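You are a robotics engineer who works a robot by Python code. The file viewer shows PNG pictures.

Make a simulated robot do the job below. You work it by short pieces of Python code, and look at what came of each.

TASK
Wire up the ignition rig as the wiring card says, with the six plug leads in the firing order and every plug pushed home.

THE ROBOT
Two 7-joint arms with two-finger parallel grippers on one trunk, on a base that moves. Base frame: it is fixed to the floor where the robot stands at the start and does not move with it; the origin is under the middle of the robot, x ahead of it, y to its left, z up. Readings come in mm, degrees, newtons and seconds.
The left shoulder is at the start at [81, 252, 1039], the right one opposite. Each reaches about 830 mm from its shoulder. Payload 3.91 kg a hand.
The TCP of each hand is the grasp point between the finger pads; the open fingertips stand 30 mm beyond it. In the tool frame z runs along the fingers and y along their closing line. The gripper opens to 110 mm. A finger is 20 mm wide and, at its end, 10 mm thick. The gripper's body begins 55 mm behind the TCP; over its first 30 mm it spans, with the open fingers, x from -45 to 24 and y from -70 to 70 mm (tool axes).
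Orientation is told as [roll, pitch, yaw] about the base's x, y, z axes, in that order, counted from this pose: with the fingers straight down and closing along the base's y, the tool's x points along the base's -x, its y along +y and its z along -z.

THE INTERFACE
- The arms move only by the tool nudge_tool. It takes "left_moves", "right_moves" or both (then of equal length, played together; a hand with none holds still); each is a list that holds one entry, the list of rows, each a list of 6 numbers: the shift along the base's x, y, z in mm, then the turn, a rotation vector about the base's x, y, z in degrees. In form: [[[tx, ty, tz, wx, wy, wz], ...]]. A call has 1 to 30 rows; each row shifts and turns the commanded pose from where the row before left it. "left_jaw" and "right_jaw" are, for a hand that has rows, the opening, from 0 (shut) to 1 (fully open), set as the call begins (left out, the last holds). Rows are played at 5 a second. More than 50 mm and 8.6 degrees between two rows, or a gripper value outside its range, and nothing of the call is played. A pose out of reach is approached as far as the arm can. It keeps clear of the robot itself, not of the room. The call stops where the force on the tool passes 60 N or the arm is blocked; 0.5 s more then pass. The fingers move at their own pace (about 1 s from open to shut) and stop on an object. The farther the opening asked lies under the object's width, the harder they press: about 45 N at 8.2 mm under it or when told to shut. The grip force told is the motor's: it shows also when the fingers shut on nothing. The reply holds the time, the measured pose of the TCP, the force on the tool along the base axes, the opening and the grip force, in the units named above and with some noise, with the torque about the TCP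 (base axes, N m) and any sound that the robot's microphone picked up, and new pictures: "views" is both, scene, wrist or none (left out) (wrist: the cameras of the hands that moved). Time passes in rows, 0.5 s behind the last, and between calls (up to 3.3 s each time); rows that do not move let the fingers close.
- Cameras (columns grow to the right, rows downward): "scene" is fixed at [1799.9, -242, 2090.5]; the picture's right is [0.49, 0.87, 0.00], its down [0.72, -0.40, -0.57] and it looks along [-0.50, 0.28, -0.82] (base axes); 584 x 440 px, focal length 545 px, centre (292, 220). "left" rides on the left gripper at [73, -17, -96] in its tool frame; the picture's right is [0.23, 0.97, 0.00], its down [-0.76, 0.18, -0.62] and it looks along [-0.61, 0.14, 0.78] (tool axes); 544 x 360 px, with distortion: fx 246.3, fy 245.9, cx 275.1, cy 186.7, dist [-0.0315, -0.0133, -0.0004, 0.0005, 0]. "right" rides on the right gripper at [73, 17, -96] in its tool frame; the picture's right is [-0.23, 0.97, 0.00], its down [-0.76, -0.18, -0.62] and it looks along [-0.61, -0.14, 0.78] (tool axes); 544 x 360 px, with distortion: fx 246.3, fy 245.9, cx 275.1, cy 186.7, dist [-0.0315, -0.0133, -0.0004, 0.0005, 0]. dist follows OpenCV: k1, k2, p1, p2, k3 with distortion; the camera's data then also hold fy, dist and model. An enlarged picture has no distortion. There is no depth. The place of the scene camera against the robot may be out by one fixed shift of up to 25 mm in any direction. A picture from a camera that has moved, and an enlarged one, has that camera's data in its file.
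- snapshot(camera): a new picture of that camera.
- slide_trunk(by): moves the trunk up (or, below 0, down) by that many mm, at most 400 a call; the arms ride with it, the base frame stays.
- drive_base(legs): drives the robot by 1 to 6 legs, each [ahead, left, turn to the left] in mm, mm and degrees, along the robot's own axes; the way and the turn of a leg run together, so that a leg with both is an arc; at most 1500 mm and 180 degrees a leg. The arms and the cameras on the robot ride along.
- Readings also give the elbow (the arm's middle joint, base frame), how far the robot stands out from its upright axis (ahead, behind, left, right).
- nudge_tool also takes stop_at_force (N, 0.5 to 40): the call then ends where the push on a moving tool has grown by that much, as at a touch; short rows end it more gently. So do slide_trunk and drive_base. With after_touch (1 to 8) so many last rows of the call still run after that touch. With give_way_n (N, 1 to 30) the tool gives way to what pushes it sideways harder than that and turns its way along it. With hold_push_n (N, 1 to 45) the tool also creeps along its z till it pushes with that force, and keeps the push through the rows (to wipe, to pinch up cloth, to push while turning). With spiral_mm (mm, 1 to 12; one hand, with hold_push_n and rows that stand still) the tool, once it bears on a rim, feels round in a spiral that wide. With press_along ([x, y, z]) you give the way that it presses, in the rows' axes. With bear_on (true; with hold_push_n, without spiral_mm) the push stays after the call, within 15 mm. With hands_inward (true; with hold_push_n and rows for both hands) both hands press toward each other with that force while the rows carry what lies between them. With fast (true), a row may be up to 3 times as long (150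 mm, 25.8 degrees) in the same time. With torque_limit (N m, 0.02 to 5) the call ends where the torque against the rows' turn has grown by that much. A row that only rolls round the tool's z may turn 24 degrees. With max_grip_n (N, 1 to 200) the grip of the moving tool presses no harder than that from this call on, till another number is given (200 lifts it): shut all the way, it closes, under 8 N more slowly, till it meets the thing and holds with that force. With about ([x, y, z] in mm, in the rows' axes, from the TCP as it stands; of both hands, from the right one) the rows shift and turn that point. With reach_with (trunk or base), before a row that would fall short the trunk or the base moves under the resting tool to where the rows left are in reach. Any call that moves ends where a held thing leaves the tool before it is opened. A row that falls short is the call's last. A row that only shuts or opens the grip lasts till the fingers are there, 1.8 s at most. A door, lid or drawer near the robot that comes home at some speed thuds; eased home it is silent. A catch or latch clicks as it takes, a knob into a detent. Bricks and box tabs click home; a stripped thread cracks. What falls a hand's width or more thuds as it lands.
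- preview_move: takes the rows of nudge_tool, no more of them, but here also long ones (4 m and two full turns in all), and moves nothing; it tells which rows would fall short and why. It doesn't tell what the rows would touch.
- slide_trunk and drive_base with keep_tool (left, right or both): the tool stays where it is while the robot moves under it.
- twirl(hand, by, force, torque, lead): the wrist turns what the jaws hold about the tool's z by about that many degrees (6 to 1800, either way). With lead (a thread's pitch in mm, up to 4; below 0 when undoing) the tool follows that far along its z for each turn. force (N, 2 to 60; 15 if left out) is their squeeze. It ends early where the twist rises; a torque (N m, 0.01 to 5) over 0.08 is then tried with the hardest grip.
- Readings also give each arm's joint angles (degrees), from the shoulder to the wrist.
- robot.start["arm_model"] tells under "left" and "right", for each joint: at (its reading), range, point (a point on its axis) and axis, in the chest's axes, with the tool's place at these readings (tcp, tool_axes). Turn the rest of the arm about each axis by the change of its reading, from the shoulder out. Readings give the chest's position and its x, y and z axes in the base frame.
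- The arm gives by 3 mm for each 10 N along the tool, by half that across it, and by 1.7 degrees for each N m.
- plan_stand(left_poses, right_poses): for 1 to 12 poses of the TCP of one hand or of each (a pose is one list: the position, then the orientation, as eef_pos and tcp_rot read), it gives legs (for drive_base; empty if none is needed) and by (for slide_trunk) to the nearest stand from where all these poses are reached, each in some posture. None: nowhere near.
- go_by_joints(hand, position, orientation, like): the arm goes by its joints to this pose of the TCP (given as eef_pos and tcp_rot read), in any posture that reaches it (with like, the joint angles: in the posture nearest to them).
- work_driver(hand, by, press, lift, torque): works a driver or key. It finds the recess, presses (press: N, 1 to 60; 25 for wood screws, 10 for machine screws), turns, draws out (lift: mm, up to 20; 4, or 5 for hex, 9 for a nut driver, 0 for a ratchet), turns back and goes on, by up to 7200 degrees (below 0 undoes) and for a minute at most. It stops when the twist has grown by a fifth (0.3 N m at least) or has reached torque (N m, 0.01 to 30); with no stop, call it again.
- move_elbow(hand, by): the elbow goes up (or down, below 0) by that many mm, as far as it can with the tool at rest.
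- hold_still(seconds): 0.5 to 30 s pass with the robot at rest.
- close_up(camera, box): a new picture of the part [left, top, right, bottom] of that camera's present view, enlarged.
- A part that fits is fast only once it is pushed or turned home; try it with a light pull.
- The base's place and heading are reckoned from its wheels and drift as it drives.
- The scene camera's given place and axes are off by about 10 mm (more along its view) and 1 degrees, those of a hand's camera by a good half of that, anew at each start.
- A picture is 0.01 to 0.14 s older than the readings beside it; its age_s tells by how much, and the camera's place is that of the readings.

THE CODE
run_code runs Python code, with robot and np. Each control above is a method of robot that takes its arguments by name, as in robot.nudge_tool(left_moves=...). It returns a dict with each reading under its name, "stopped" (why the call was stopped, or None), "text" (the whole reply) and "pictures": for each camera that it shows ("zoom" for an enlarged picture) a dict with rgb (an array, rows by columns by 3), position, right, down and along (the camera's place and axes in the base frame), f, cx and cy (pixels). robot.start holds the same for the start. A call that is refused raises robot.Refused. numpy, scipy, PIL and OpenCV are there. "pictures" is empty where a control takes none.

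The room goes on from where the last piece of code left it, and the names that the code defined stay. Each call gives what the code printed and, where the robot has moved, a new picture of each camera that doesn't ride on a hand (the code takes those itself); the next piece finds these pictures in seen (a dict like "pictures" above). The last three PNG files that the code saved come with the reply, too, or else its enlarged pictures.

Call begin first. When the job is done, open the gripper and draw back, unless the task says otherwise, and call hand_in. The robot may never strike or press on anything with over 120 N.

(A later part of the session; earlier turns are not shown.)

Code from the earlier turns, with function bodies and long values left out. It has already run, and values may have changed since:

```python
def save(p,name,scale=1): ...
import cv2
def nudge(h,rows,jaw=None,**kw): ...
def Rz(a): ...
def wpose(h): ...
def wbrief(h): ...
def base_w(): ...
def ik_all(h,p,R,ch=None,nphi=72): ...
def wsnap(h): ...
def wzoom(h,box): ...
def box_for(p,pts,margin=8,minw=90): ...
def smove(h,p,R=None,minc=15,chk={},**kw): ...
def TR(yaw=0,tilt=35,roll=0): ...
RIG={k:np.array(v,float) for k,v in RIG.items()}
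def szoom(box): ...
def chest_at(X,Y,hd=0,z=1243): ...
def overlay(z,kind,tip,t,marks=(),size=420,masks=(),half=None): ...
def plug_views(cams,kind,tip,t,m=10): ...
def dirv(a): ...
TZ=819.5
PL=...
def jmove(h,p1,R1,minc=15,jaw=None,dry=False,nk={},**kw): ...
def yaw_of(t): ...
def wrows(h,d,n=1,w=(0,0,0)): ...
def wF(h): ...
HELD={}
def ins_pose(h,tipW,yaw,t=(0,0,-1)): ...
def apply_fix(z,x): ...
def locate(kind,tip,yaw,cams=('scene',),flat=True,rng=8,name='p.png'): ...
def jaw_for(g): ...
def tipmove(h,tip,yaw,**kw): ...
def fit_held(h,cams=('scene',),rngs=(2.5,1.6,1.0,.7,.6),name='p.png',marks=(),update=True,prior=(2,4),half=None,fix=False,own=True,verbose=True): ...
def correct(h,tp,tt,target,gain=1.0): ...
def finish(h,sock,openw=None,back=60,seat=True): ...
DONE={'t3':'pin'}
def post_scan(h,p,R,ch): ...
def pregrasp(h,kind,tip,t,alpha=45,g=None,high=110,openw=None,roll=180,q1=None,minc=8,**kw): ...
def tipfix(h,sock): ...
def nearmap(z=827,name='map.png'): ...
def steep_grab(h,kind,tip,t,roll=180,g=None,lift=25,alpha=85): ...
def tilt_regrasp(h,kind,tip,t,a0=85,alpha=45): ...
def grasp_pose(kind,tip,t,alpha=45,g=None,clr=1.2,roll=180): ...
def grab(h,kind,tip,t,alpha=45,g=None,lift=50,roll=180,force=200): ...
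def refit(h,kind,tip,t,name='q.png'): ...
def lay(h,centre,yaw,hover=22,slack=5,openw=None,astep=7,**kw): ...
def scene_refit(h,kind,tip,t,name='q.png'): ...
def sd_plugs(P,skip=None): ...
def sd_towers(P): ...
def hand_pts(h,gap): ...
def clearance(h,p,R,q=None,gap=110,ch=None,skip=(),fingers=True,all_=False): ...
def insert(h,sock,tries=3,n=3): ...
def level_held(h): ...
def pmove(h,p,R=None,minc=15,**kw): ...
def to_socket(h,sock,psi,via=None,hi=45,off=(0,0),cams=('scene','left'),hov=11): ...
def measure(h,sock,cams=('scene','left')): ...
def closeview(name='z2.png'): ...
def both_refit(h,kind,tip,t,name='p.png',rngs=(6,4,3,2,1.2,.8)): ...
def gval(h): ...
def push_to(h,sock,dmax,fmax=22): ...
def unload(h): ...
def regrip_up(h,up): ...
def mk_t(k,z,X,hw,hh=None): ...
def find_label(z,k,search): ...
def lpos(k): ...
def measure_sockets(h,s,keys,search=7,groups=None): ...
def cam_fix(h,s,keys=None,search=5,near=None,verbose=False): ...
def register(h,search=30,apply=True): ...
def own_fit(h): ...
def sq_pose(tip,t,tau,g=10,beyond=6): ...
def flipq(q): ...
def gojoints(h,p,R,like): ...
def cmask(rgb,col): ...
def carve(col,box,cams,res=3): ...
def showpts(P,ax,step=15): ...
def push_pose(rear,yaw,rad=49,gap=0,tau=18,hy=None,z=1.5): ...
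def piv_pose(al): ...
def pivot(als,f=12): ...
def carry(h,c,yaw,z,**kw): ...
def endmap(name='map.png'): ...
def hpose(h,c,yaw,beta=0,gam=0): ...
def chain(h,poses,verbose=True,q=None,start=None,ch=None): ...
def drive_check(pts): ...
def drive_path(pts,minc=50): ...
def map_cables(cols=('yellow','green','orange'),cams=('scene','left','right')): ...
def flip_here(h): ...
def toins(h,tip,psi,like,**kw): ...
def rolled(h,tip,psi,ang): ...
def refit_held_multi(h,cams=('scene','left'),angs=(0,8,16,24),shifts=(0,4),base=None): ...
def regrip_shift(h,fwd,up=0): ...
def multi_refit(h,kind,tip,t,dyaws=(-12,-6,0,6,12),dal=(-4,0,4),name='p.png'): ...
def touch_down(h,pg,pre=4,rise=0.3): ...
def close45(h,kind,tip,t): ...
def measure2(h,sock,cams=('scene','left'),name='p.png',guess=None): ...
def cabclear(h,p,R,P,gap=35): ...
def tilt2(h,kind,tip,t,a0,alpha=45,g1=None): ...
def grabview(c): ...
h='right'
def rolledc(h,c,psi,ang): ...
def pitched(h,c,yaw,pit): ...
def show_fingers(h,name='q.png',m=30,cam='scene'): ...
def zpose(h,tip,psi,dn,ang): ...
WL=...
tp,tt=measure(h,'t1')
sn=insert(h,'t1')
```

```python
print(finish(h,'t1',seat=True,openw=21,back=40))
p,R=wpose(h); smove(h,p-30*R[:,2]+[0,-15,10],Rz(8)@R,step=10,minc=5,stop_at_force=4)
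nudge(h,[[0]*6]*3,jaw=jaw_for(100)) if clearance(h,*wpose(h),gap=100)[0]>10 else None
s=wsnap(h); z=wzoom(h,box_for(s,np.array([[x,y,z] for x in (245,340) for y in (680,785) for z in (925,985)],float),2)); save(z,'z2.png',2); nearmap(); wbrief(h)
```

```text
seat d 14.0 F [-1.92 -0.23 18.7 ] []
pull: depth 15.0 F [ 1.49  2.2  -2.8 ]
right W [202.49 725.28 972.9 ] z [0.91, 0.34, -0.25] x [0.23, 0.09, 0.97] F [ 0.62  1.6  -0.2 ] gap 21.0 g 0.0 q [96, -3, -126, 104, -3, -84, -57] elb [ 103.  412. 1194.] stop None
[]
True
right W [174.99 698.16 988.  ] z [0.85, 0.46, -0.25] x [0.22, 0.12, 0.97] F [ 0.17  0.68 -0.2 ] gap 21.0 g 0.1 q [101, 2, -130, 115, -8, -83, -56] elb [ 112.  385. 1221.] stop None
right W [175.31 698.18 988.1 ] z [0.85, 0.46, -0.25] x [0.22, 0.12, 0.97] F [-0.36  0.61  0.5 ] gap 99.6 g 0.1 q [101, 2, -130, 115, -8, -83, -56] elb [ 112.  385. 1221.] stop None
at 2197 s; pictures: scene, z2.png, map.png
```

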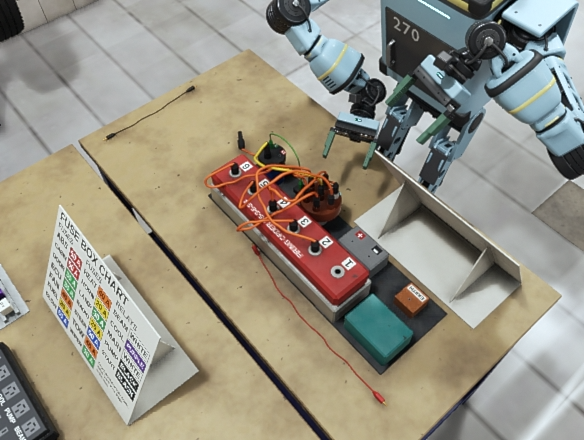

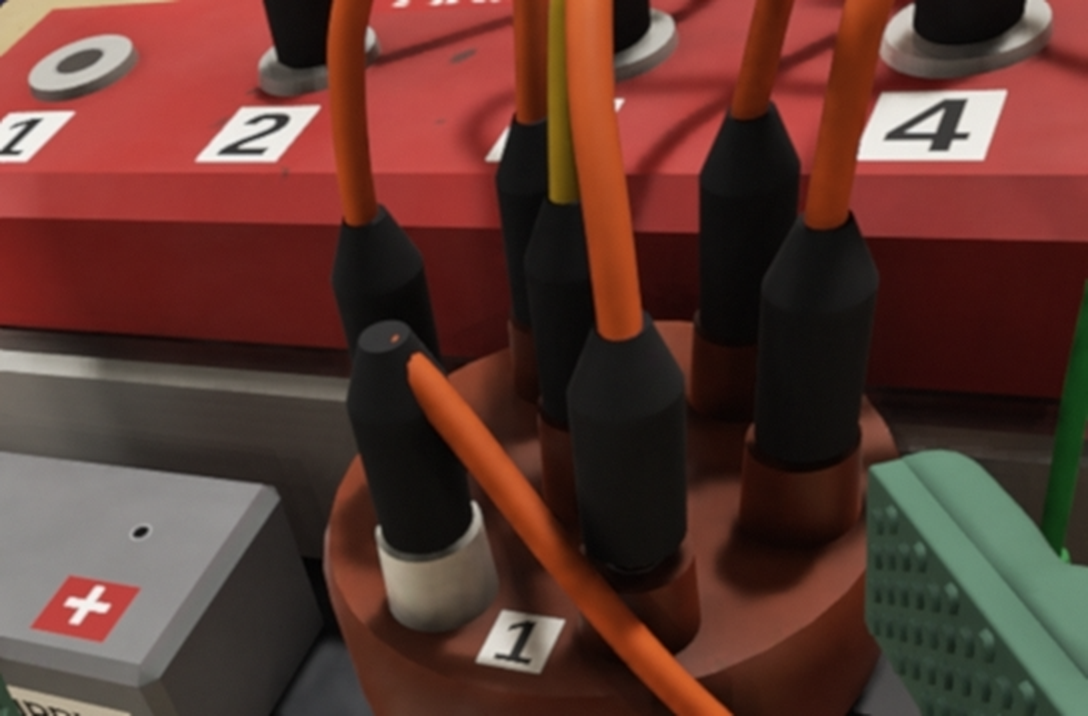

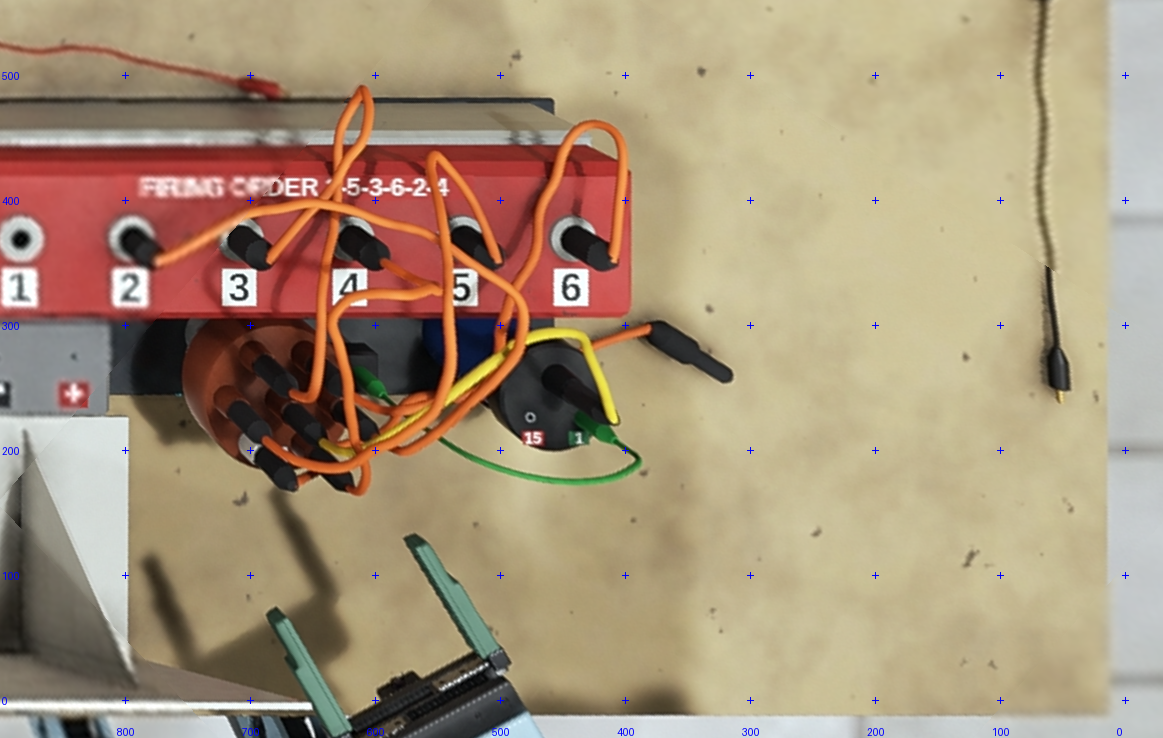

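```python
s=wsnap(h); ims=[]
for k in ('t1','t4','t2'):
    C=np.array([RIG[k]+[x,y,z] for x in(-13,13) for y in(-13,13) for z in(-10,10)]); z=wzoom(h,box_for(s,C,0)); ims.append(cv2.resize(np.clip(np.array(z['rgb']).astype(float)*1.9,0,255).astype(np.uint8),(544,360)))
save(np.hstack(ims),'z2.png')
def seat_fit(k,cams,name='p.png',show=True):
    kind=DONE[k]; tip=RIG[k]-[0,0,PL[kind]['front']]; t=np.array([0,0,-1.])
    zs=plug_views(cams,kind,tip,t,m=8); zs=[z if c=='scene' else apply_fix(z,cam_fix(c,wsnap(c),near=RIG[k])) for c,z in zip(cams,zs)]
    return np.hstack([overlay(z,kind,tip,t,[RIG[k]],size=360) for z in zs])
save(np.vstack([seat_fit(k,('scene','right','left')) for k in ('t4','t2','t1')]),'p.png')
```

```text
at 2197 s; pictures: z2.png, p.png
```

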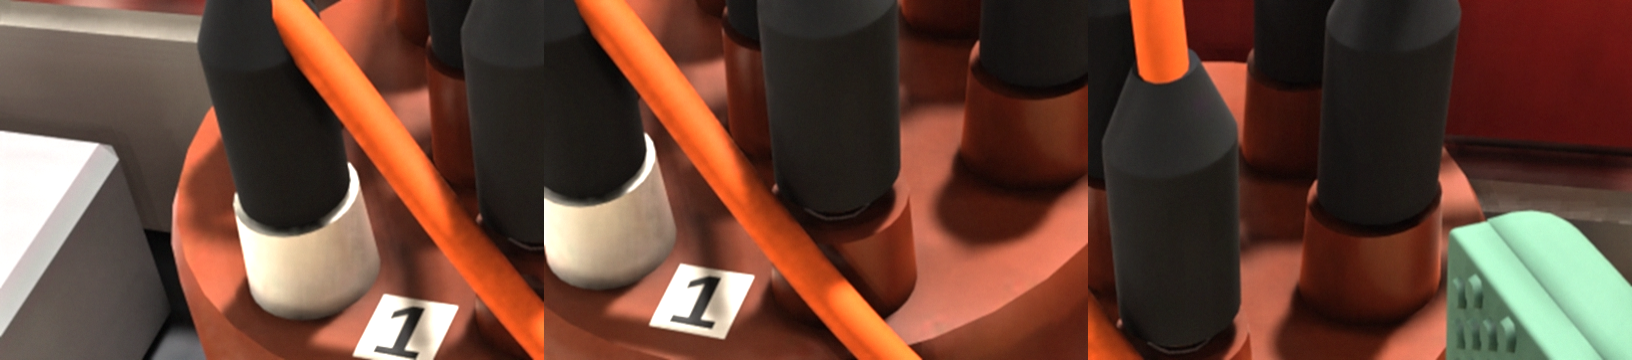

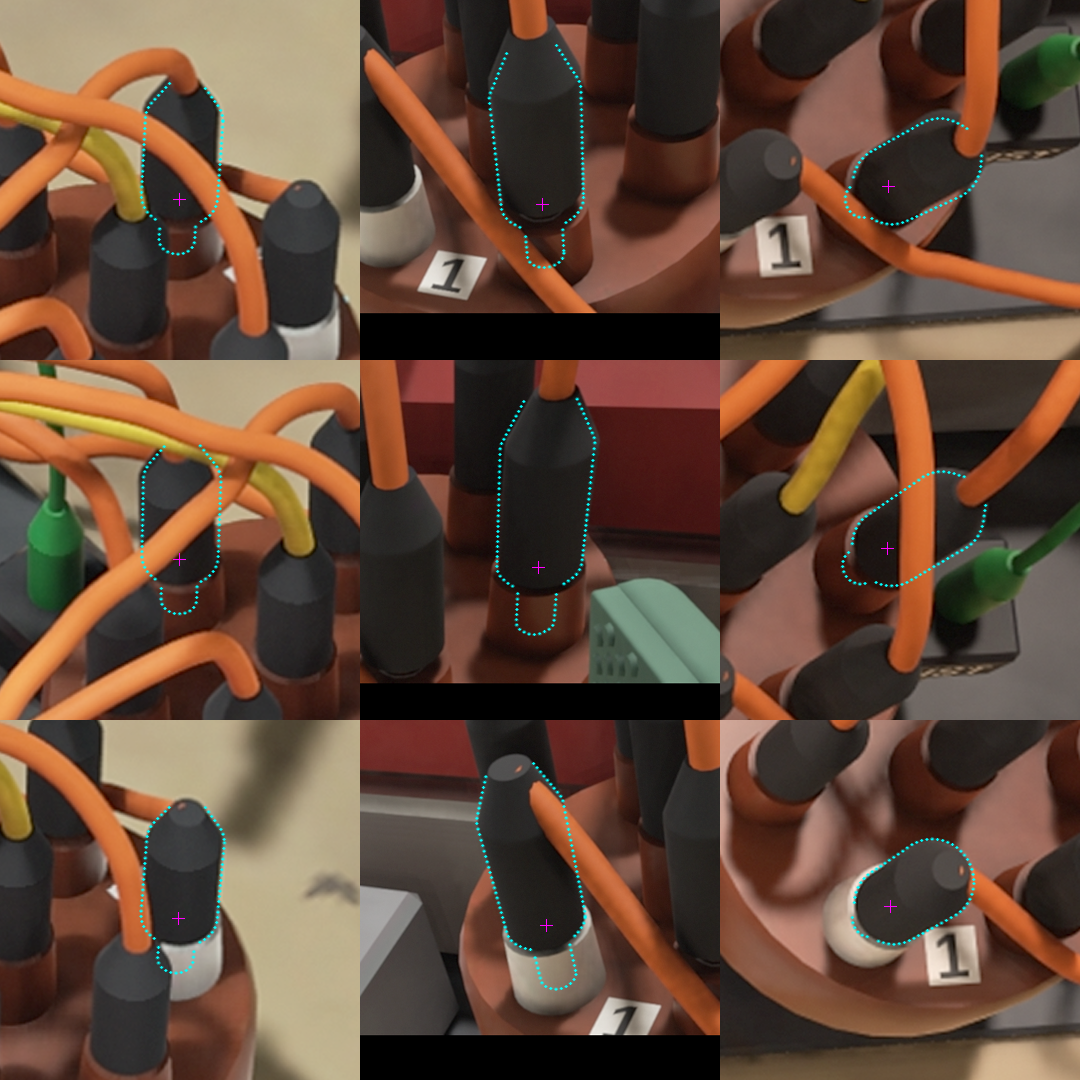

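```python
TODO=['re-seat t4 (2-3 mm proud after the 63 N tug)']
p,R=wpose(h); nudge(h,[[0]*6]*3,jaw=jaw_for(35)); smove(h,p+[-10,-50,70],TR(28,62,0),step=15,minc=8)
smove(h,[220,380,1170],TR(7,45,0)); flip_here(h)
jmove(h,[250,360,1030],TR(0,25,0),jaw=jaw_for(70)); save(wsnap(h),'r.png',2)
tb,tt_=locate('boot',[258,316],-121,cams=('scene','right'),flat=False)
```

```text
right W [ 163.96  649.47 1059.7 ] z [0.78, 0.42, -0.47] x [0.42, 0.22, 0.88] F [-0.15 -0.17 -0.5 ] gap 34.8 g 0.0 q [116, 14, -122, 130, 15, -74, -63] elb [ 101.  318. 1310.] stop None
right W [ 223.4   379.56 1166.8 ] z [0.7, 0.09, -0.71] x [0.7, 0.09, 0.7] F [0.24 0.14 0.3 ] gap 34.8 g 0.0 q [140, 60, -123, 131, 62, -60, -107] elb [ -65.   98. 1350.] stop None
right W [ 223.66  378.57 1167.  ] z [0.7, 0.1, -0.71] x [0.7, 0.09, 0.71] F [ 0.21 -0.78 -0.1 ] gap 34.8 g 0.1 q [140, 60, -121, 131, -118, 60, 73] elb [ -61.   97. 1346.] stop None
right W [ 250.56  359.49 1027.5 ] z [0.42, -0.0, -0.91] x [0.91, -0.0, 0.42] F [-0.04  0.63  0.5 ] gap 69.8 g 0.1 q [121, 52, -123, 114, -111, 59, 70] elb [  -4.  127. 1307.] stop None
boot tip [262.89 320.84 828.68] yaw -122.1 pitch -5.2 [(166, 31), (218, 177)]
at 2210 s; pictures: scene, r.png, p.png
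```

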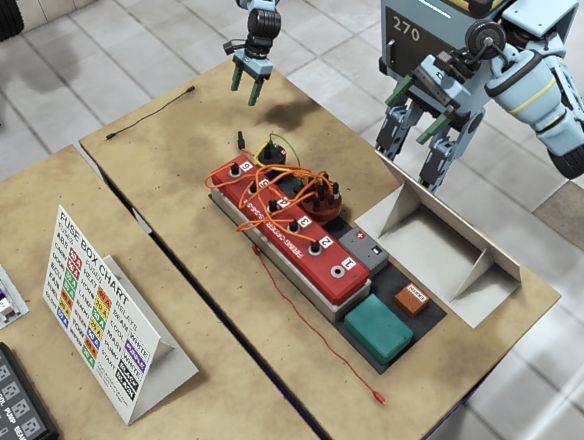

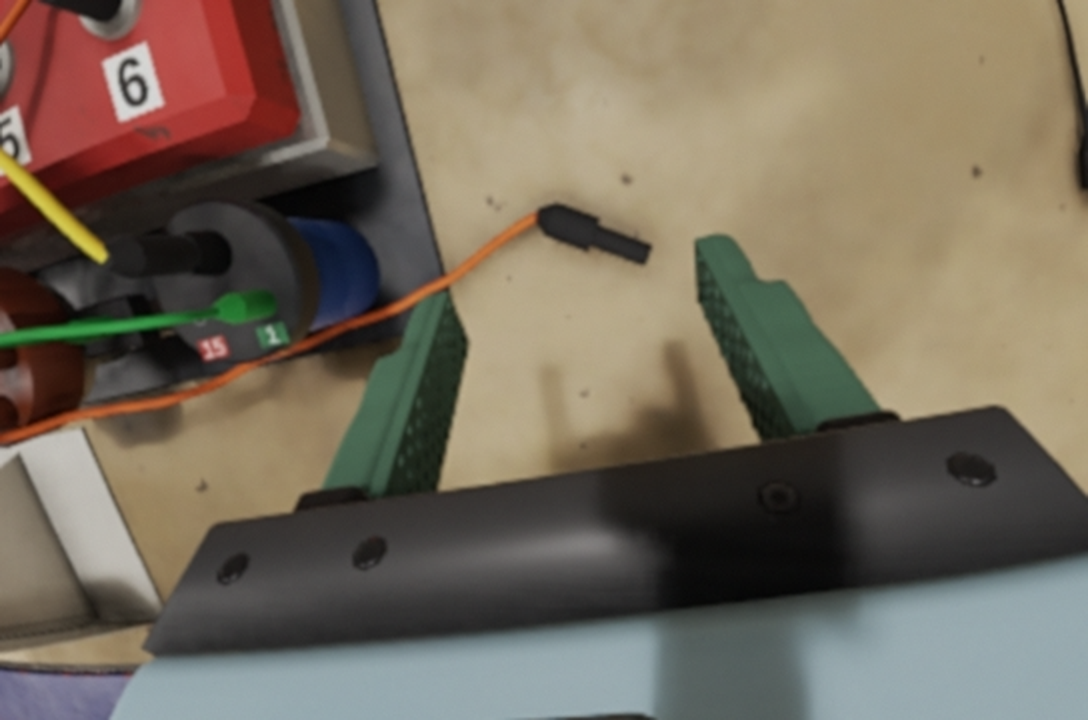

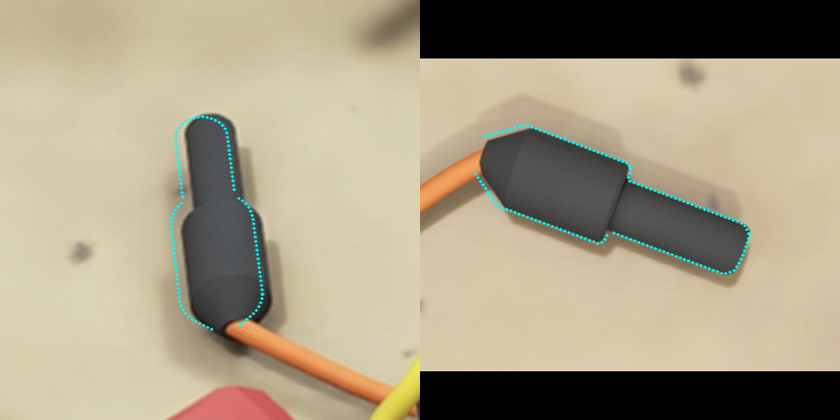

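```python
tb[2]=TZ+11; tt_=dirv(yaw_of(tt_))
pg,Rg=grasp_pose('boot',tb,tt_,90,g=14); Q,E,m=ik_all(h,pg,Rg,nphi=48); i=np.argmax(m-100*(Q[:,5]<0)); print(Q[i].round(),m[i])
tb2,tt2=pregrasp(h,'boot',tb,tt_,alpha=90,g=14,high=110,openw=36,q1=Q[i])
```

```text
[  85.   36. -100.   72.  -97.   68.  -18.] 47.05833096649869
grasp clearance (45.0, 'engine', [73.0, 17.0, -96.0])
right W [290.57 364.92 963.5 ] z [0.0, 0.0, -1.0] x [0.53, 0.85, 0.0] F [ 0.71  0.75 -1.2 ] gap 35.5 g 0.0 q [110, 36, -120, 82, -79, 66, -16] elb [  60.  198. 1268.] stop None
right W [287.99 364.14 872.3 ] z [0.0, -0.0, -1.0] x [0.54, 0.84, 0.0] F [ 0.77 -1.02  0.2 ] gap 35.5 g 0.0 q [100, 33, -122, 75, -82, 58, -17] elb [  70.  217. 1222.] stop None
lateral -1.8 dz -1.2 dyaw -0.1 [(215, 183)]
at 2214 s; pictures: scene, p.png
```

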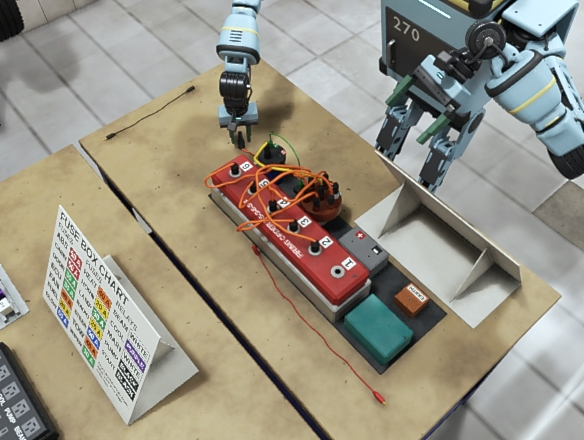

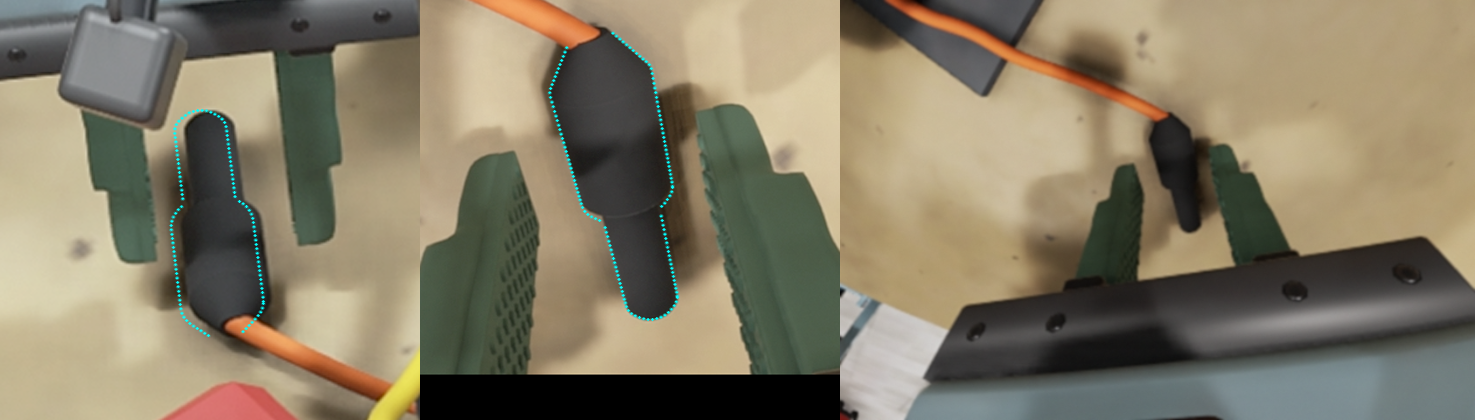

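```python
grab(h,'boot',tb2,tt2,alpha=90,g=14,lift=14)
carry(h,(220,375),-105,14,step=12,astep=5); carry(h,(135,402),-80,14,step=12,astep=5)
tb,tt_=lay(h,(135,402),-80,hover=12,openw=25.5)
tb2,tt2=tilt2(h,'boot',tb,tt_,90,g1=12); closeview(); save(wsnap(h),'r.png',2)
```

```text
touch True [-1.18 -0.3   0.1 ] F [-0.37 -0.22 -0.3 ]
closed gap 20.1 g 45.7 [-48.41   0.    20.62] [-1.  0. -0.]
gap 20.1
right W [220.27 370.97 864.8 ] z [0.0, 0.0, -1.0] x [0.26, 0.97, 0.0] F [-0.73 -0.84  0.1 ] gap 20.1 g 45.3 q [102, 39, -125, 94, -92, 55, -20] elb [  49.  183. 1231.] stop None
right W [133.42 401.08 864.1 ] z [0.0, -0.0, -1.0] x [-0.18, 0.98, -0.01] F [-0.22  0.37 -1.1 ] gap 20.1 g 45.1 q [100, 44, -124, 112, -106, 59, -27] elb [  33.  163. 1223.] stop None
right W [136.46 398.03 862.4 ] z [-0.01, 0.0, -1.0] x [-0.18, 0.98, 0.0] F [-0.29  0.49 -0.6 ] gap 20.1 g 44.8 q [100, 44, -124, 111, -105, 58, -28] elb [  32.  163. 1222.] stop None
touch True [ 0.42  1.14 -0.42] F [ 0.02 -0.73 -0.2 ]
refit [138.54 350.2  830.48] -86.5 [(185, 124)]
right W [134.83 421.88 852.  ] z [0.05, -0.7, -0.71] x [-0.04, 0.71, -0.71] F [-0.1  -0.39  0.2 ] gap 26.1 g 0.1 q [94, 14, -128, 96, -107, 96, -2] elb [ 101.  318. 1182.] stop None
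refit [134.56 353.09 830.32] yaw -90.5 moved [-3.98  2.9  -0.16] [(84, 84), (124, 60)] body centre in tool [ 3.82  1.29 26.54]
at 2232 s; pictures: scene, p.png, z2.png, r.png
```

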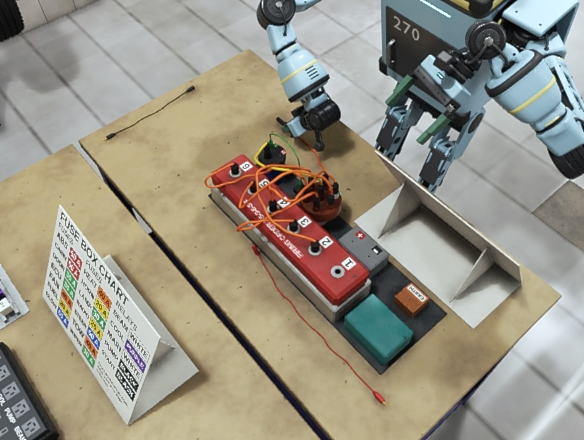

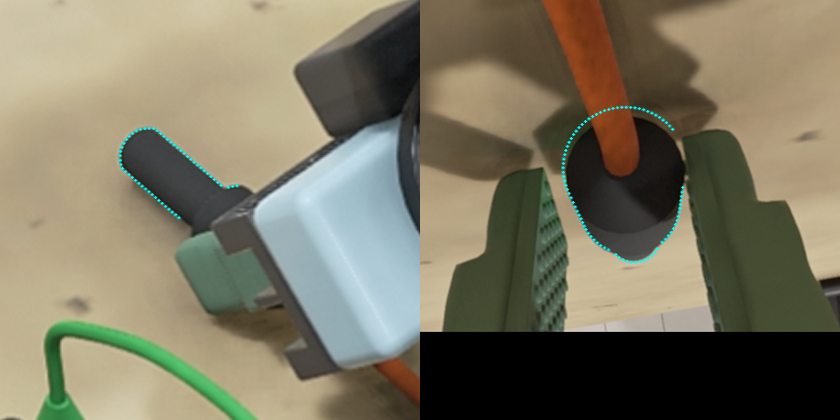

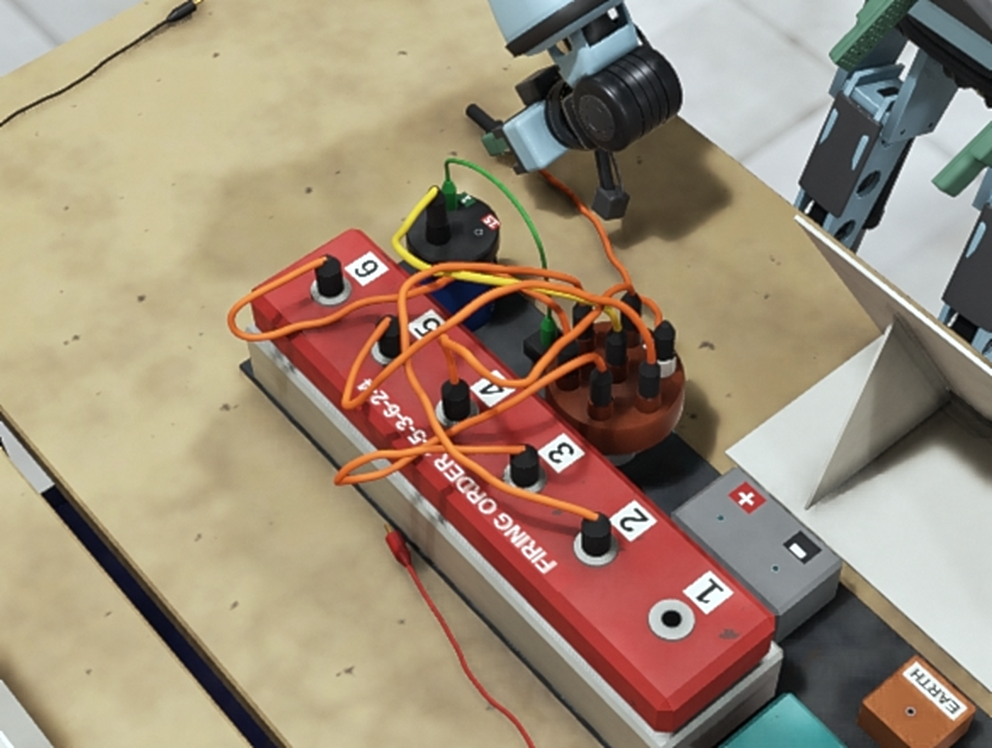

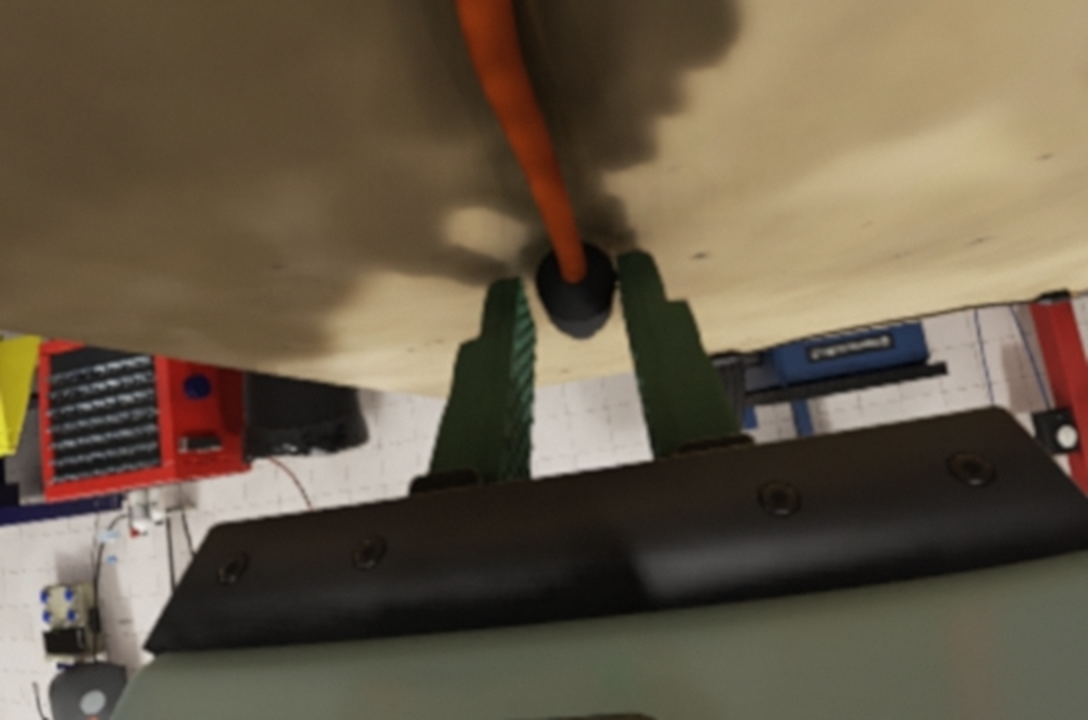

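```python
p,R=wpose(h); nudge(h,wrows(h,R[:,1]*1.0,1)+[[0]*6])
r=nudge(h,wrows(h,[0,0,-8],8),stop_at_force=3); print(bool(r['stopped']),wF(h))
nudge(h,wrows(h,[0,0,0.3])); close45(h,'boot',tb2,tt2)
WP=[((134,400,855),-84,6),((132,385,890),-80,28),((130,378,935),-82,56),((130,378,975),-98,80),((135,385,1010),-120,90)]
print(chain(h,[pitched(h,*w) for w in WP]))
for w in WP[:3]: smove(h,*pitched(h,*w),step=10,astep=4,minc=0.5,stop_at_force=5)
save(szoom([240,20,370,200])['rgb'],'a.png'); save(wsnap(h),'r.png',2)
```

```text
True [-1.07  0.27 -0.5 ]
gap 20.1 {'kind': 'boot', 'tip': array([-34.94,   0.  ,  59.08]), 't': array([-0.71,  0.  ,  0.7 ])} g 9.3 axis depth 11.0
[134. 399. 872.] {'ok': np.True_, 'clear': (11.8, 'table', [10.0, -20.0, 30.0]), 'margin': 18.9, 'jump': 5, 'q': [98.0, 22.0, -128.0, 105.0, -109.0, 93.0, -5.0]}
[133. 377. 906.] {'ok': np.True_, 'clear': (29.0, 'table', [10.0, 20.0, 30.0]), 'margin': 22.6, 'jump': 5, 'q': [98.0, 43.0, -115.0, 117.0, -112.0, 82.0, -21.0]}
[132. 364. 945.] {'ok': np.True_, 'clear': (61.1, 'table', [10.0, -20.0, 30.0]), 'margin': 23.7, 'jump': 5, 'q': [111.0, 59.0, -123.0, 118.0, -89.0, 57.0, -42.0]}
[128. 361. 978.] {'ok': np.True_, 'clear': (99.4, 'table', [-10.0, -20.0, 30.0]), 'margin': 10.2, 'jump': 6, 'q': [121.0, 70.0, -135.0, 120.0, -66.0, 38.0, -54.0]}
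[ 126.  370. 1010.] {'ok': np.True_, 'clear': (135.3, 'table', [-10.0, -20.0, 30.0]), 'margin': 4.8, 'jump': 9, 'q': [129.0, 79.0, -141.0, 131.0, -88.0, 24.0, -19.0]}
True
right W [134.67 398.69 873.8 ] z [0.06, -0.62, -0.78] x [-0.08, 0.77, -0.63] F [ 0.17 -0.56 -1.1 ] gap 20.1 g 45.4 q [98, 22, -128, 105, -109, 92, -5] elb [  92.  273. 1209.] stop None
right W [133.08 376.8  905.5 ] z [0.05, -0.29, -0.96] x [-0.17, 0.94, -0.29] F [-0.1  -0.39  0.  ] gap 20.1 g 45.1 q [104, 41, -123, 117, -110, 77, -19] elb [  42.  177. 1243.] stop None
right W [130.85 364.88 943.  ] z [-0.03, 0.2, -0.98] x [-0.14, 0.97, 0.2] F [-1.11  0.49  0.5 ] gap 20.1 g 44.7 q [106, 60, -116, 118, -91, 60, -43] elb [ -32.  101. 1245.] stop None
at 2241 s; pictures: scene, a.png, r.png
```

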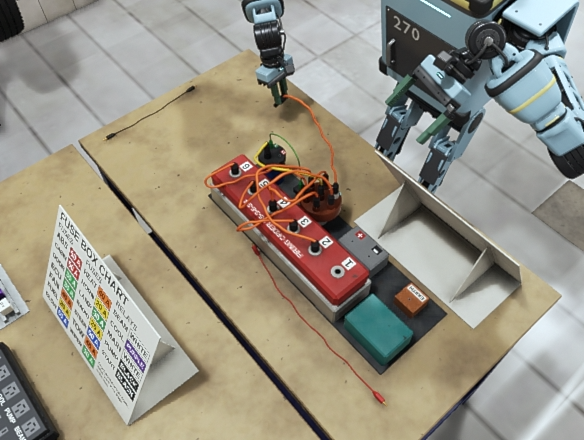

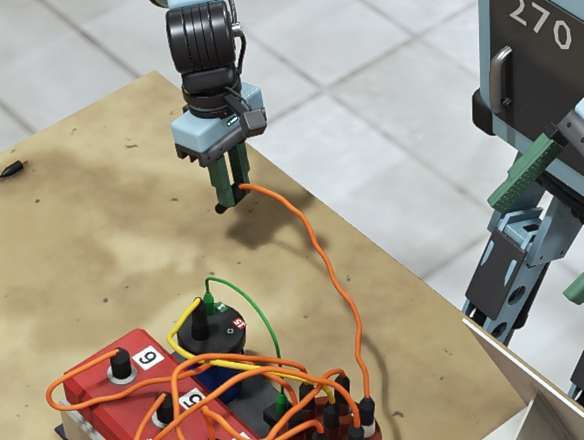

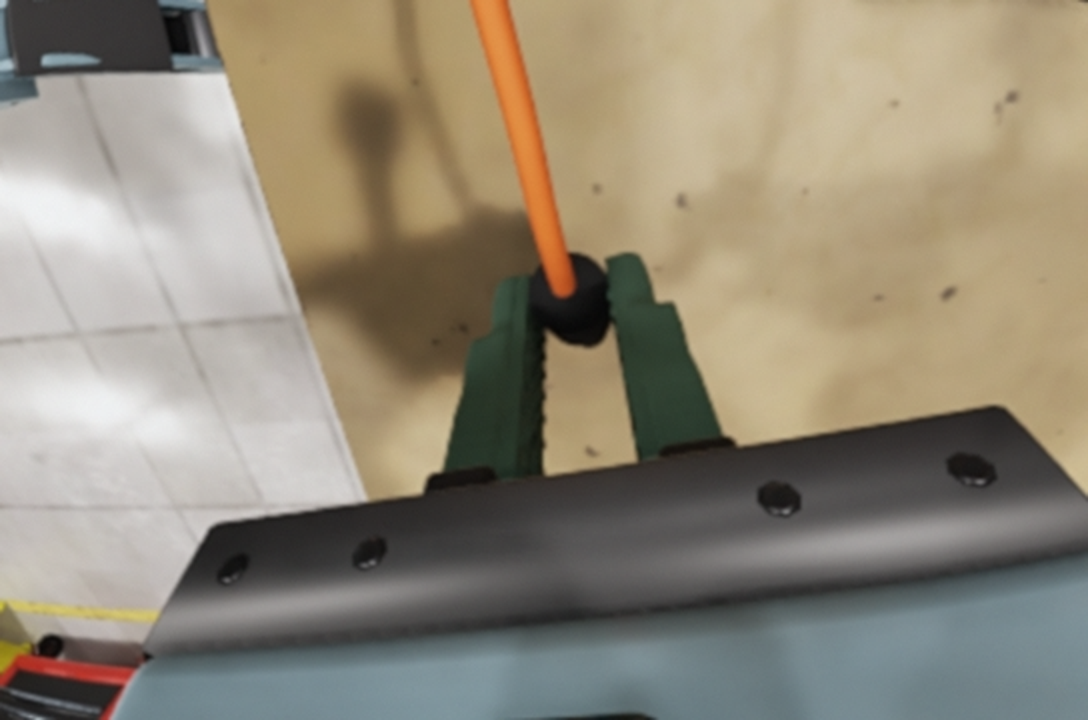

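```python
for w in [((140,390,980),-100,80),((160,420,1040),-122,90)]: smove(h,*pitched(h,*w),step=12,astep=4,minc=5,stop_at_force=5)
robot.hold_still(seconds=.5); tp,tt=fit_held(h,('scene',)); level_held(h); print(HELD[h],gval(h))
tipmove(h,[185,500,1100],48,step=14); tipmove(h,[235,590,1195],32,step=14)
for Yb in (830,880,930):
    print(Yb,[(psi,(lambda b:b and b[1:3])(post_scan(h,*ins_pose(h,RIG['w1']-[0,0,36],psi),chest_at(-240,Yb)))) for psi in (10,20,30,40,50)])
print([(psi,clearance(h,*ins_pose(h,RIG['w1']-[0,0,36],psi),gap=28,skip=('towers','engine'),all_=True)[:2]) for psi in (10,20,30,40,50)])
print(drive_check([(-240,880,0)])); closeview(); save(wsnap(h),'r.png',2)
```

```text
right W [138.04 373.98 985.3 ] z [0.1, 0.57, -0.82] x [0.14, 0.8, 0.58] F [ 0.24 -0.27 -1.  ] gap 20.1 g 45.0 q [101, 73, -110, 119, -74, 45, -45] elb [ -99.   67. 1235.] stop None
right W [ 150.13  404.23 1041.3 ] z [0.38, 0.6, -0.71] x [0.38, 0.6, 0.71] F [-0.12  0.75 -0.9 ] gap 20.1 g 45.2 q [107, 76, -110, 131, -97, 32, -3] elb [-110.   57. 1246.] stop None
held right tip [-33.49  -3.13  61.21] t [-69.78   0.23  71.63] d [ 1.45 -3.13  2.12] | tilt [0.76 0.72] [(144, 116), (97, 14)]
{'kind': 'boot', 'tip': array([-33.49,  -3.17,  61.21]), 't': array([-0.7 ,  0.  ,  0.72])} 9.723383747447329
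right W [ 175.92  483.51 1165.7 ] z [0.47, 0.52, -0.71] x [0.48, 0.53, 0.7] F [0.  0.  0.7] gap 20.1 g 45.2 q [120, 60, -99, 132, -100, 49, 32] elb [ -41.  103. 1300.] stop None
right W [ 219.84  577.13 1263.4 ] z [0.59, 0.37, -0.72] x [0.61, 0.38, 0.7] F [ 0.07 -0.53 -0.9 ] gap 20.1 g 44.8 q [131, 35, -94, 116, -99, 63, 57] elb [  31.  209. 1384.] stop None
830 [(10, (7, 15)), (20, (9, 22)), (30, (13, 30)), (40, (18, 41)), (50, (22, 52))]
880 [(10, (13, 23)), (20, (11, 29)), (30, (15, 34)), (40, (19, 44)), (50, (25, 54))]
930 [(10, (14, 27)), (20, (12, 32)), (30, (16, 35)), (40, (21, 43)), (50, (27, 52))]
[(10, [(33.9, 'plugs', [0.0, 31.0, 0.0]), (69.2, 'card', [0.0, 0.0, -190.0])]), (20, [(30.0, 'plugs', [-10.0, 31.0, 0.0]), (76.5, 'card', [0.0, 0.0, -190.0])]), (30, [(24.6, 'plugs', [-10.0, 31.0, -12.0]), (87.8, 'teal', [-10.0, -24.0, 30.0])]), (40, [(19.2, 'plugs', [-10.0, 32.0, -25.0]), (89.6, 'teal', [-10.0, -24.0, 30.0])]), (50, [(15.3, 'plugs', [-24.0, 47.0, -55.0]), (91.7, 'teal', [-10.0, -24.0, 30.0])])]
(138, 'left', 'card', [-242.0, 626.0, 0.0])
at 2253 s; pictures: scene, p.png, z2.png, r.png
```

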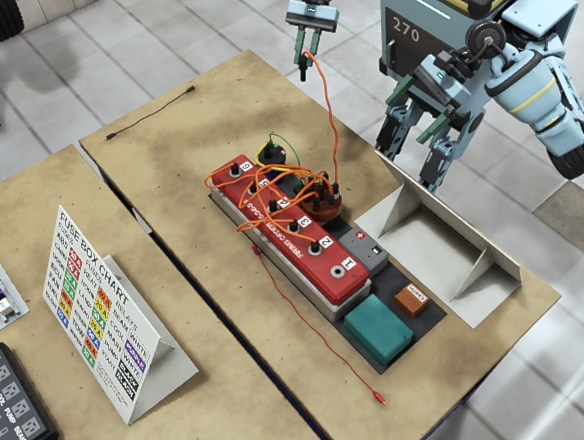

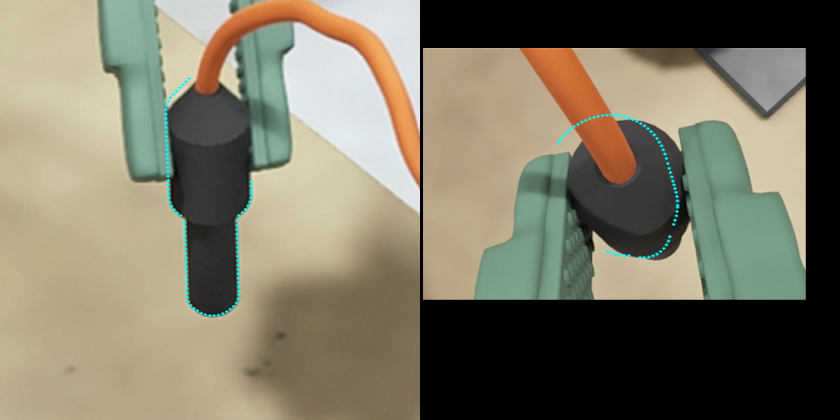

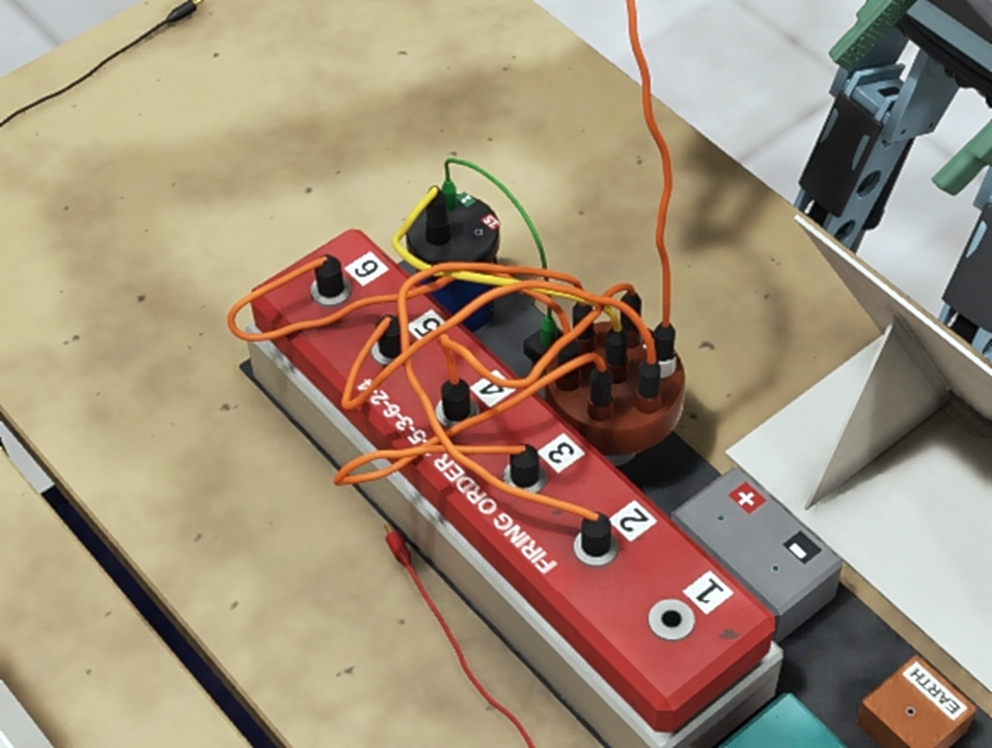

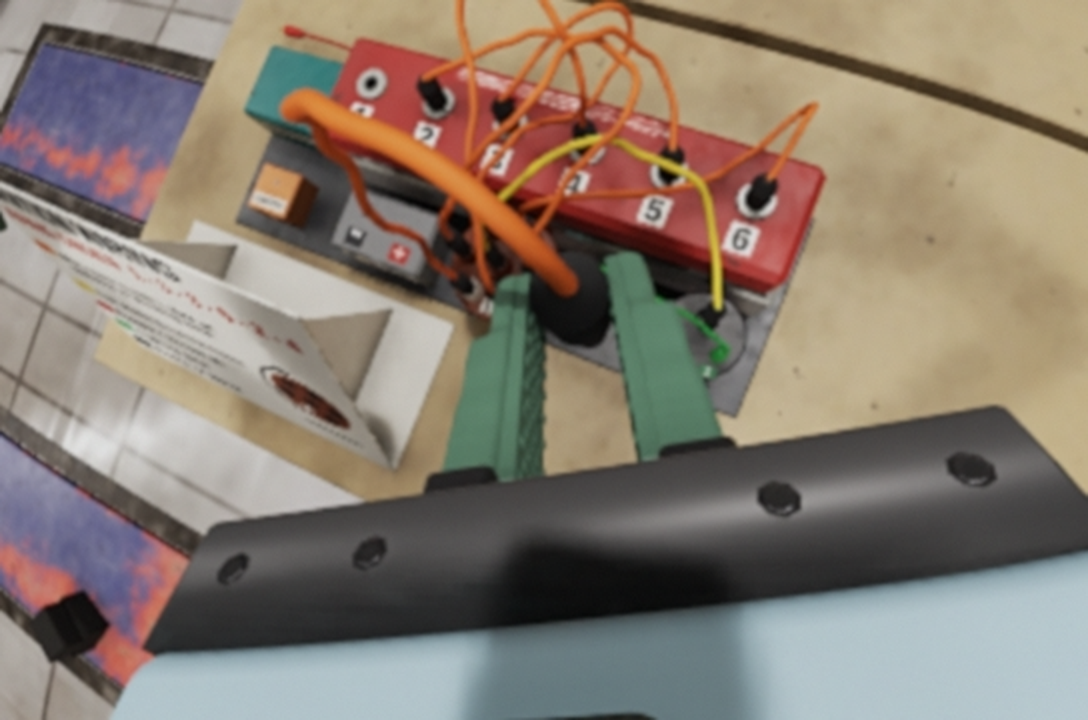

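```python
HELD[h]=dict(kind='boot',tip=np.array([-34.3,0,60.3]),t=np.array([-.705,0,.709]))
tipmove(h,[195,610,1205],40,step=14)
drive_path([(-242,765,0)]); wbrief(h); save(szoom([280,0,440,220])['rgb'],'a.png'); save(wsnap(h),'r.png',2)
```

```text
right W [ 181.44  600.09 1271.6 ] z [0.54, 0.45, -0.71] x [0.54, 0.46, 0.7] F [0.2  0.36 0.  ] gap 20.1 g 45.1 q [131, 35, -91, 120, -96, 62, 55] elb [  31.  211. 1386.] stop None
drive clearance (138, 'right', 'card', [-242.0, 765.0, 0.0])
base [-245.66  764.7     0.02] stop None []
right W [ 180.97  740.81 1270.3 ] z [0.54, 0.45, -0.71] x [0.54, 0.46, 0.7] F [-0.51  0.44  0.5 ] gap 20.1 g 45.2 q [131, 35, -91, 120, -96, 62, 55] elb [  31.  348. 1385.] stop None
at 2257 s; pictures: scene, a.png, r.png
```

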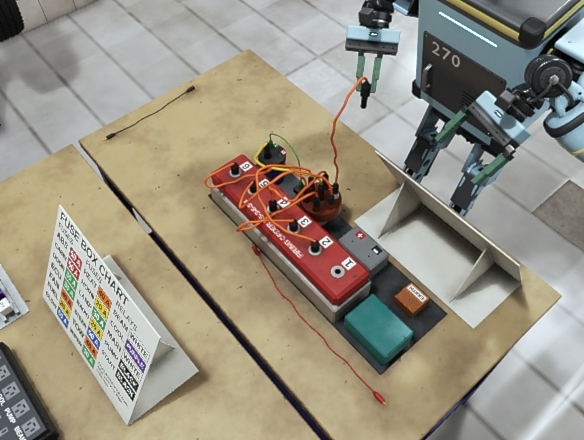

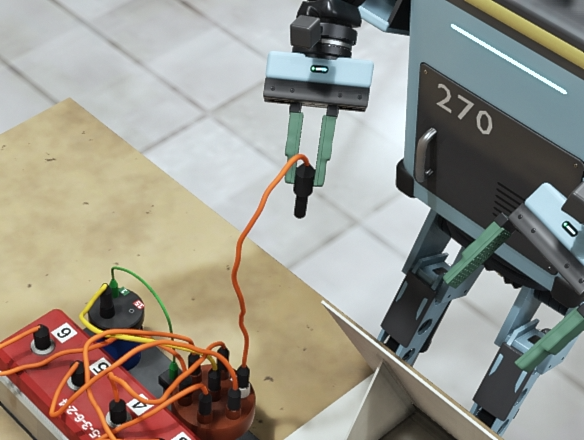

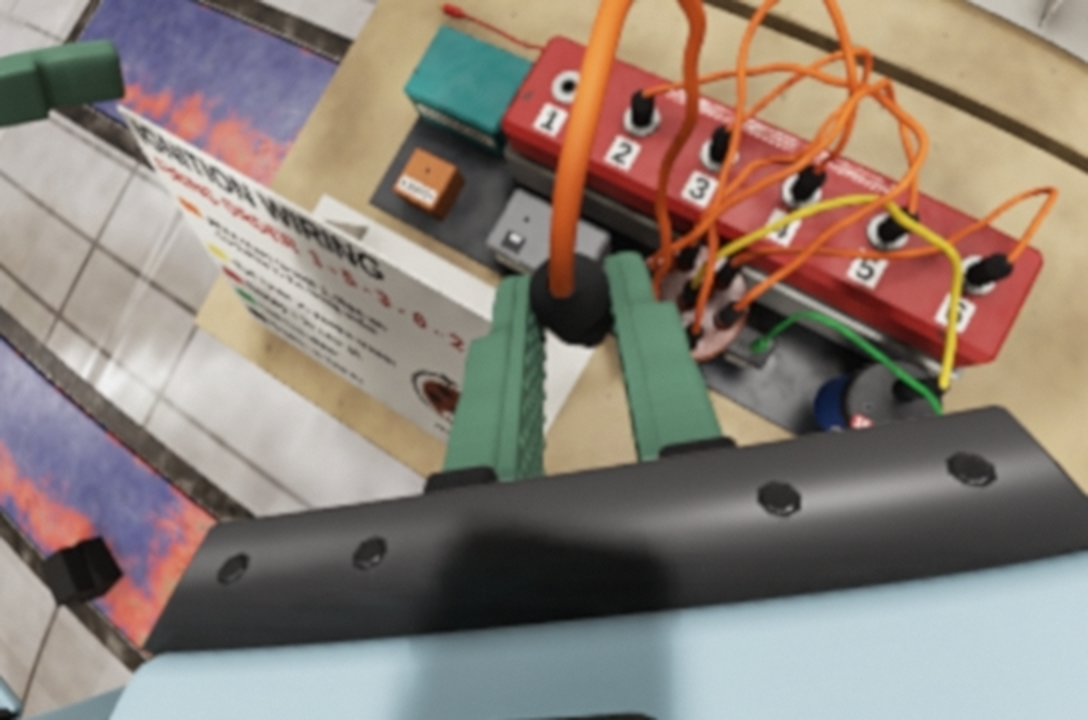

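```python
drive_path([(-242,900,0)]); register('left',search=20); print(base_w()); wbrief(h)
psi=45
print(chain(h,[ins_pose(h,v,psi) for v in ([300,930,1180],[430,945,1120],RIG['w1']+[22,15,14],RIG['w1']-[0,0,36])]))
tipmove(h,[300,930,1180],psi,step=14,stop_at_force=5); tipmove(h,[435,945,1110],psi,step=14,stop_at_force=5)
save(szoom([280,60,440,300])['rgb'],'a.png'); save(wsnap(h),'r.png',2); save(wsnap('left'),'l.png',2)
```

```text
drive clearance (133, 'right', 'card', [-244.0, 815.0, 0.0])
base [-238.62  895.65    0.02] stop None []
reg left 6 dx,dy,dpsi,dz [-0.36 -1.94 -0.1  -0.38] res 0.22
reg left 13 dx,dy,dpsi,dz [ 0.52 -0.69  0.01 -1.7 ] res 0.59
[-238.75  897.34    0.11]
right W [ 183.4  876.2 1269.8] z [0.54, 0.45, -0.71] x [0.54, 0.46, 0.7] F [-0.56 -0.17 -0.6 ] gap 20.1 g 45.4 q [131, 35, -91, 120, -97, 62, 55] elb [  33.  484. 1387.] stop None
[ 287.  917. 1247.] {'ok': np.True_, 'clear': (135.1, 'card', [-10.0, -20.0, 30.0]), 'margin': 27.6, 'jump': 5, 'q': [123.0, 25.0, -94.0, 97.0, -94.0, 54.0, 35.0]}
[ 417.  932. 1187.] {'ok': np.True_, 'clear': (151.8, 'card', 'arm'), 'margin': 33.9, 'jump': 8, 'q': [112.0, 11.0, -94.0, 62.0, -86.0, 48.0, 8.0]}
[ 430.  933. 1030.] {'ok': np.True_, 'clear': (52.9, 'towers', [-10.0, -10.0, 30.0]), 'margin': 31.5, 'jump': 2, 'q': [97.0, 9.0, -98.0, 56.0, -93.0, 36.0, 6.0]}
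[408. 918. 980.] {'ok': np.True_, 'clear': (2.6, 'towers', [-10.0, -10.0, 30.0]), 'margin': 33.0, 'jump': 3, 'q': [94.0, 13.0, -100.0, 63.0, -101.0, 32.0, 13.0]}
True
right W [ 287.22  914.36 1247.7 ] z [0.5, 0.5, -0.71] x [0.5, 0.5, 0.7] F [-0.49 -0.7  -0.4 ] gap 20.1 g 44.8 q [123, 25, -93, 97, -94, 55, 34] elb [  75.  535. 1354.] stop None
right W [ 423.18  934.43 1176.4 ] z [0.5, 0.5, -0.71] x [0.5, 0.5, 0.71] F [ 0.05 -0.22 -0.8 ] gap 20.1 g 45.0 q [109, 10, -91, 60, -88, 49, 7] elb [ 111.  623. 1286.] stop None
at 2271 s; pictures: scene, a.png, r.png, l.png
```

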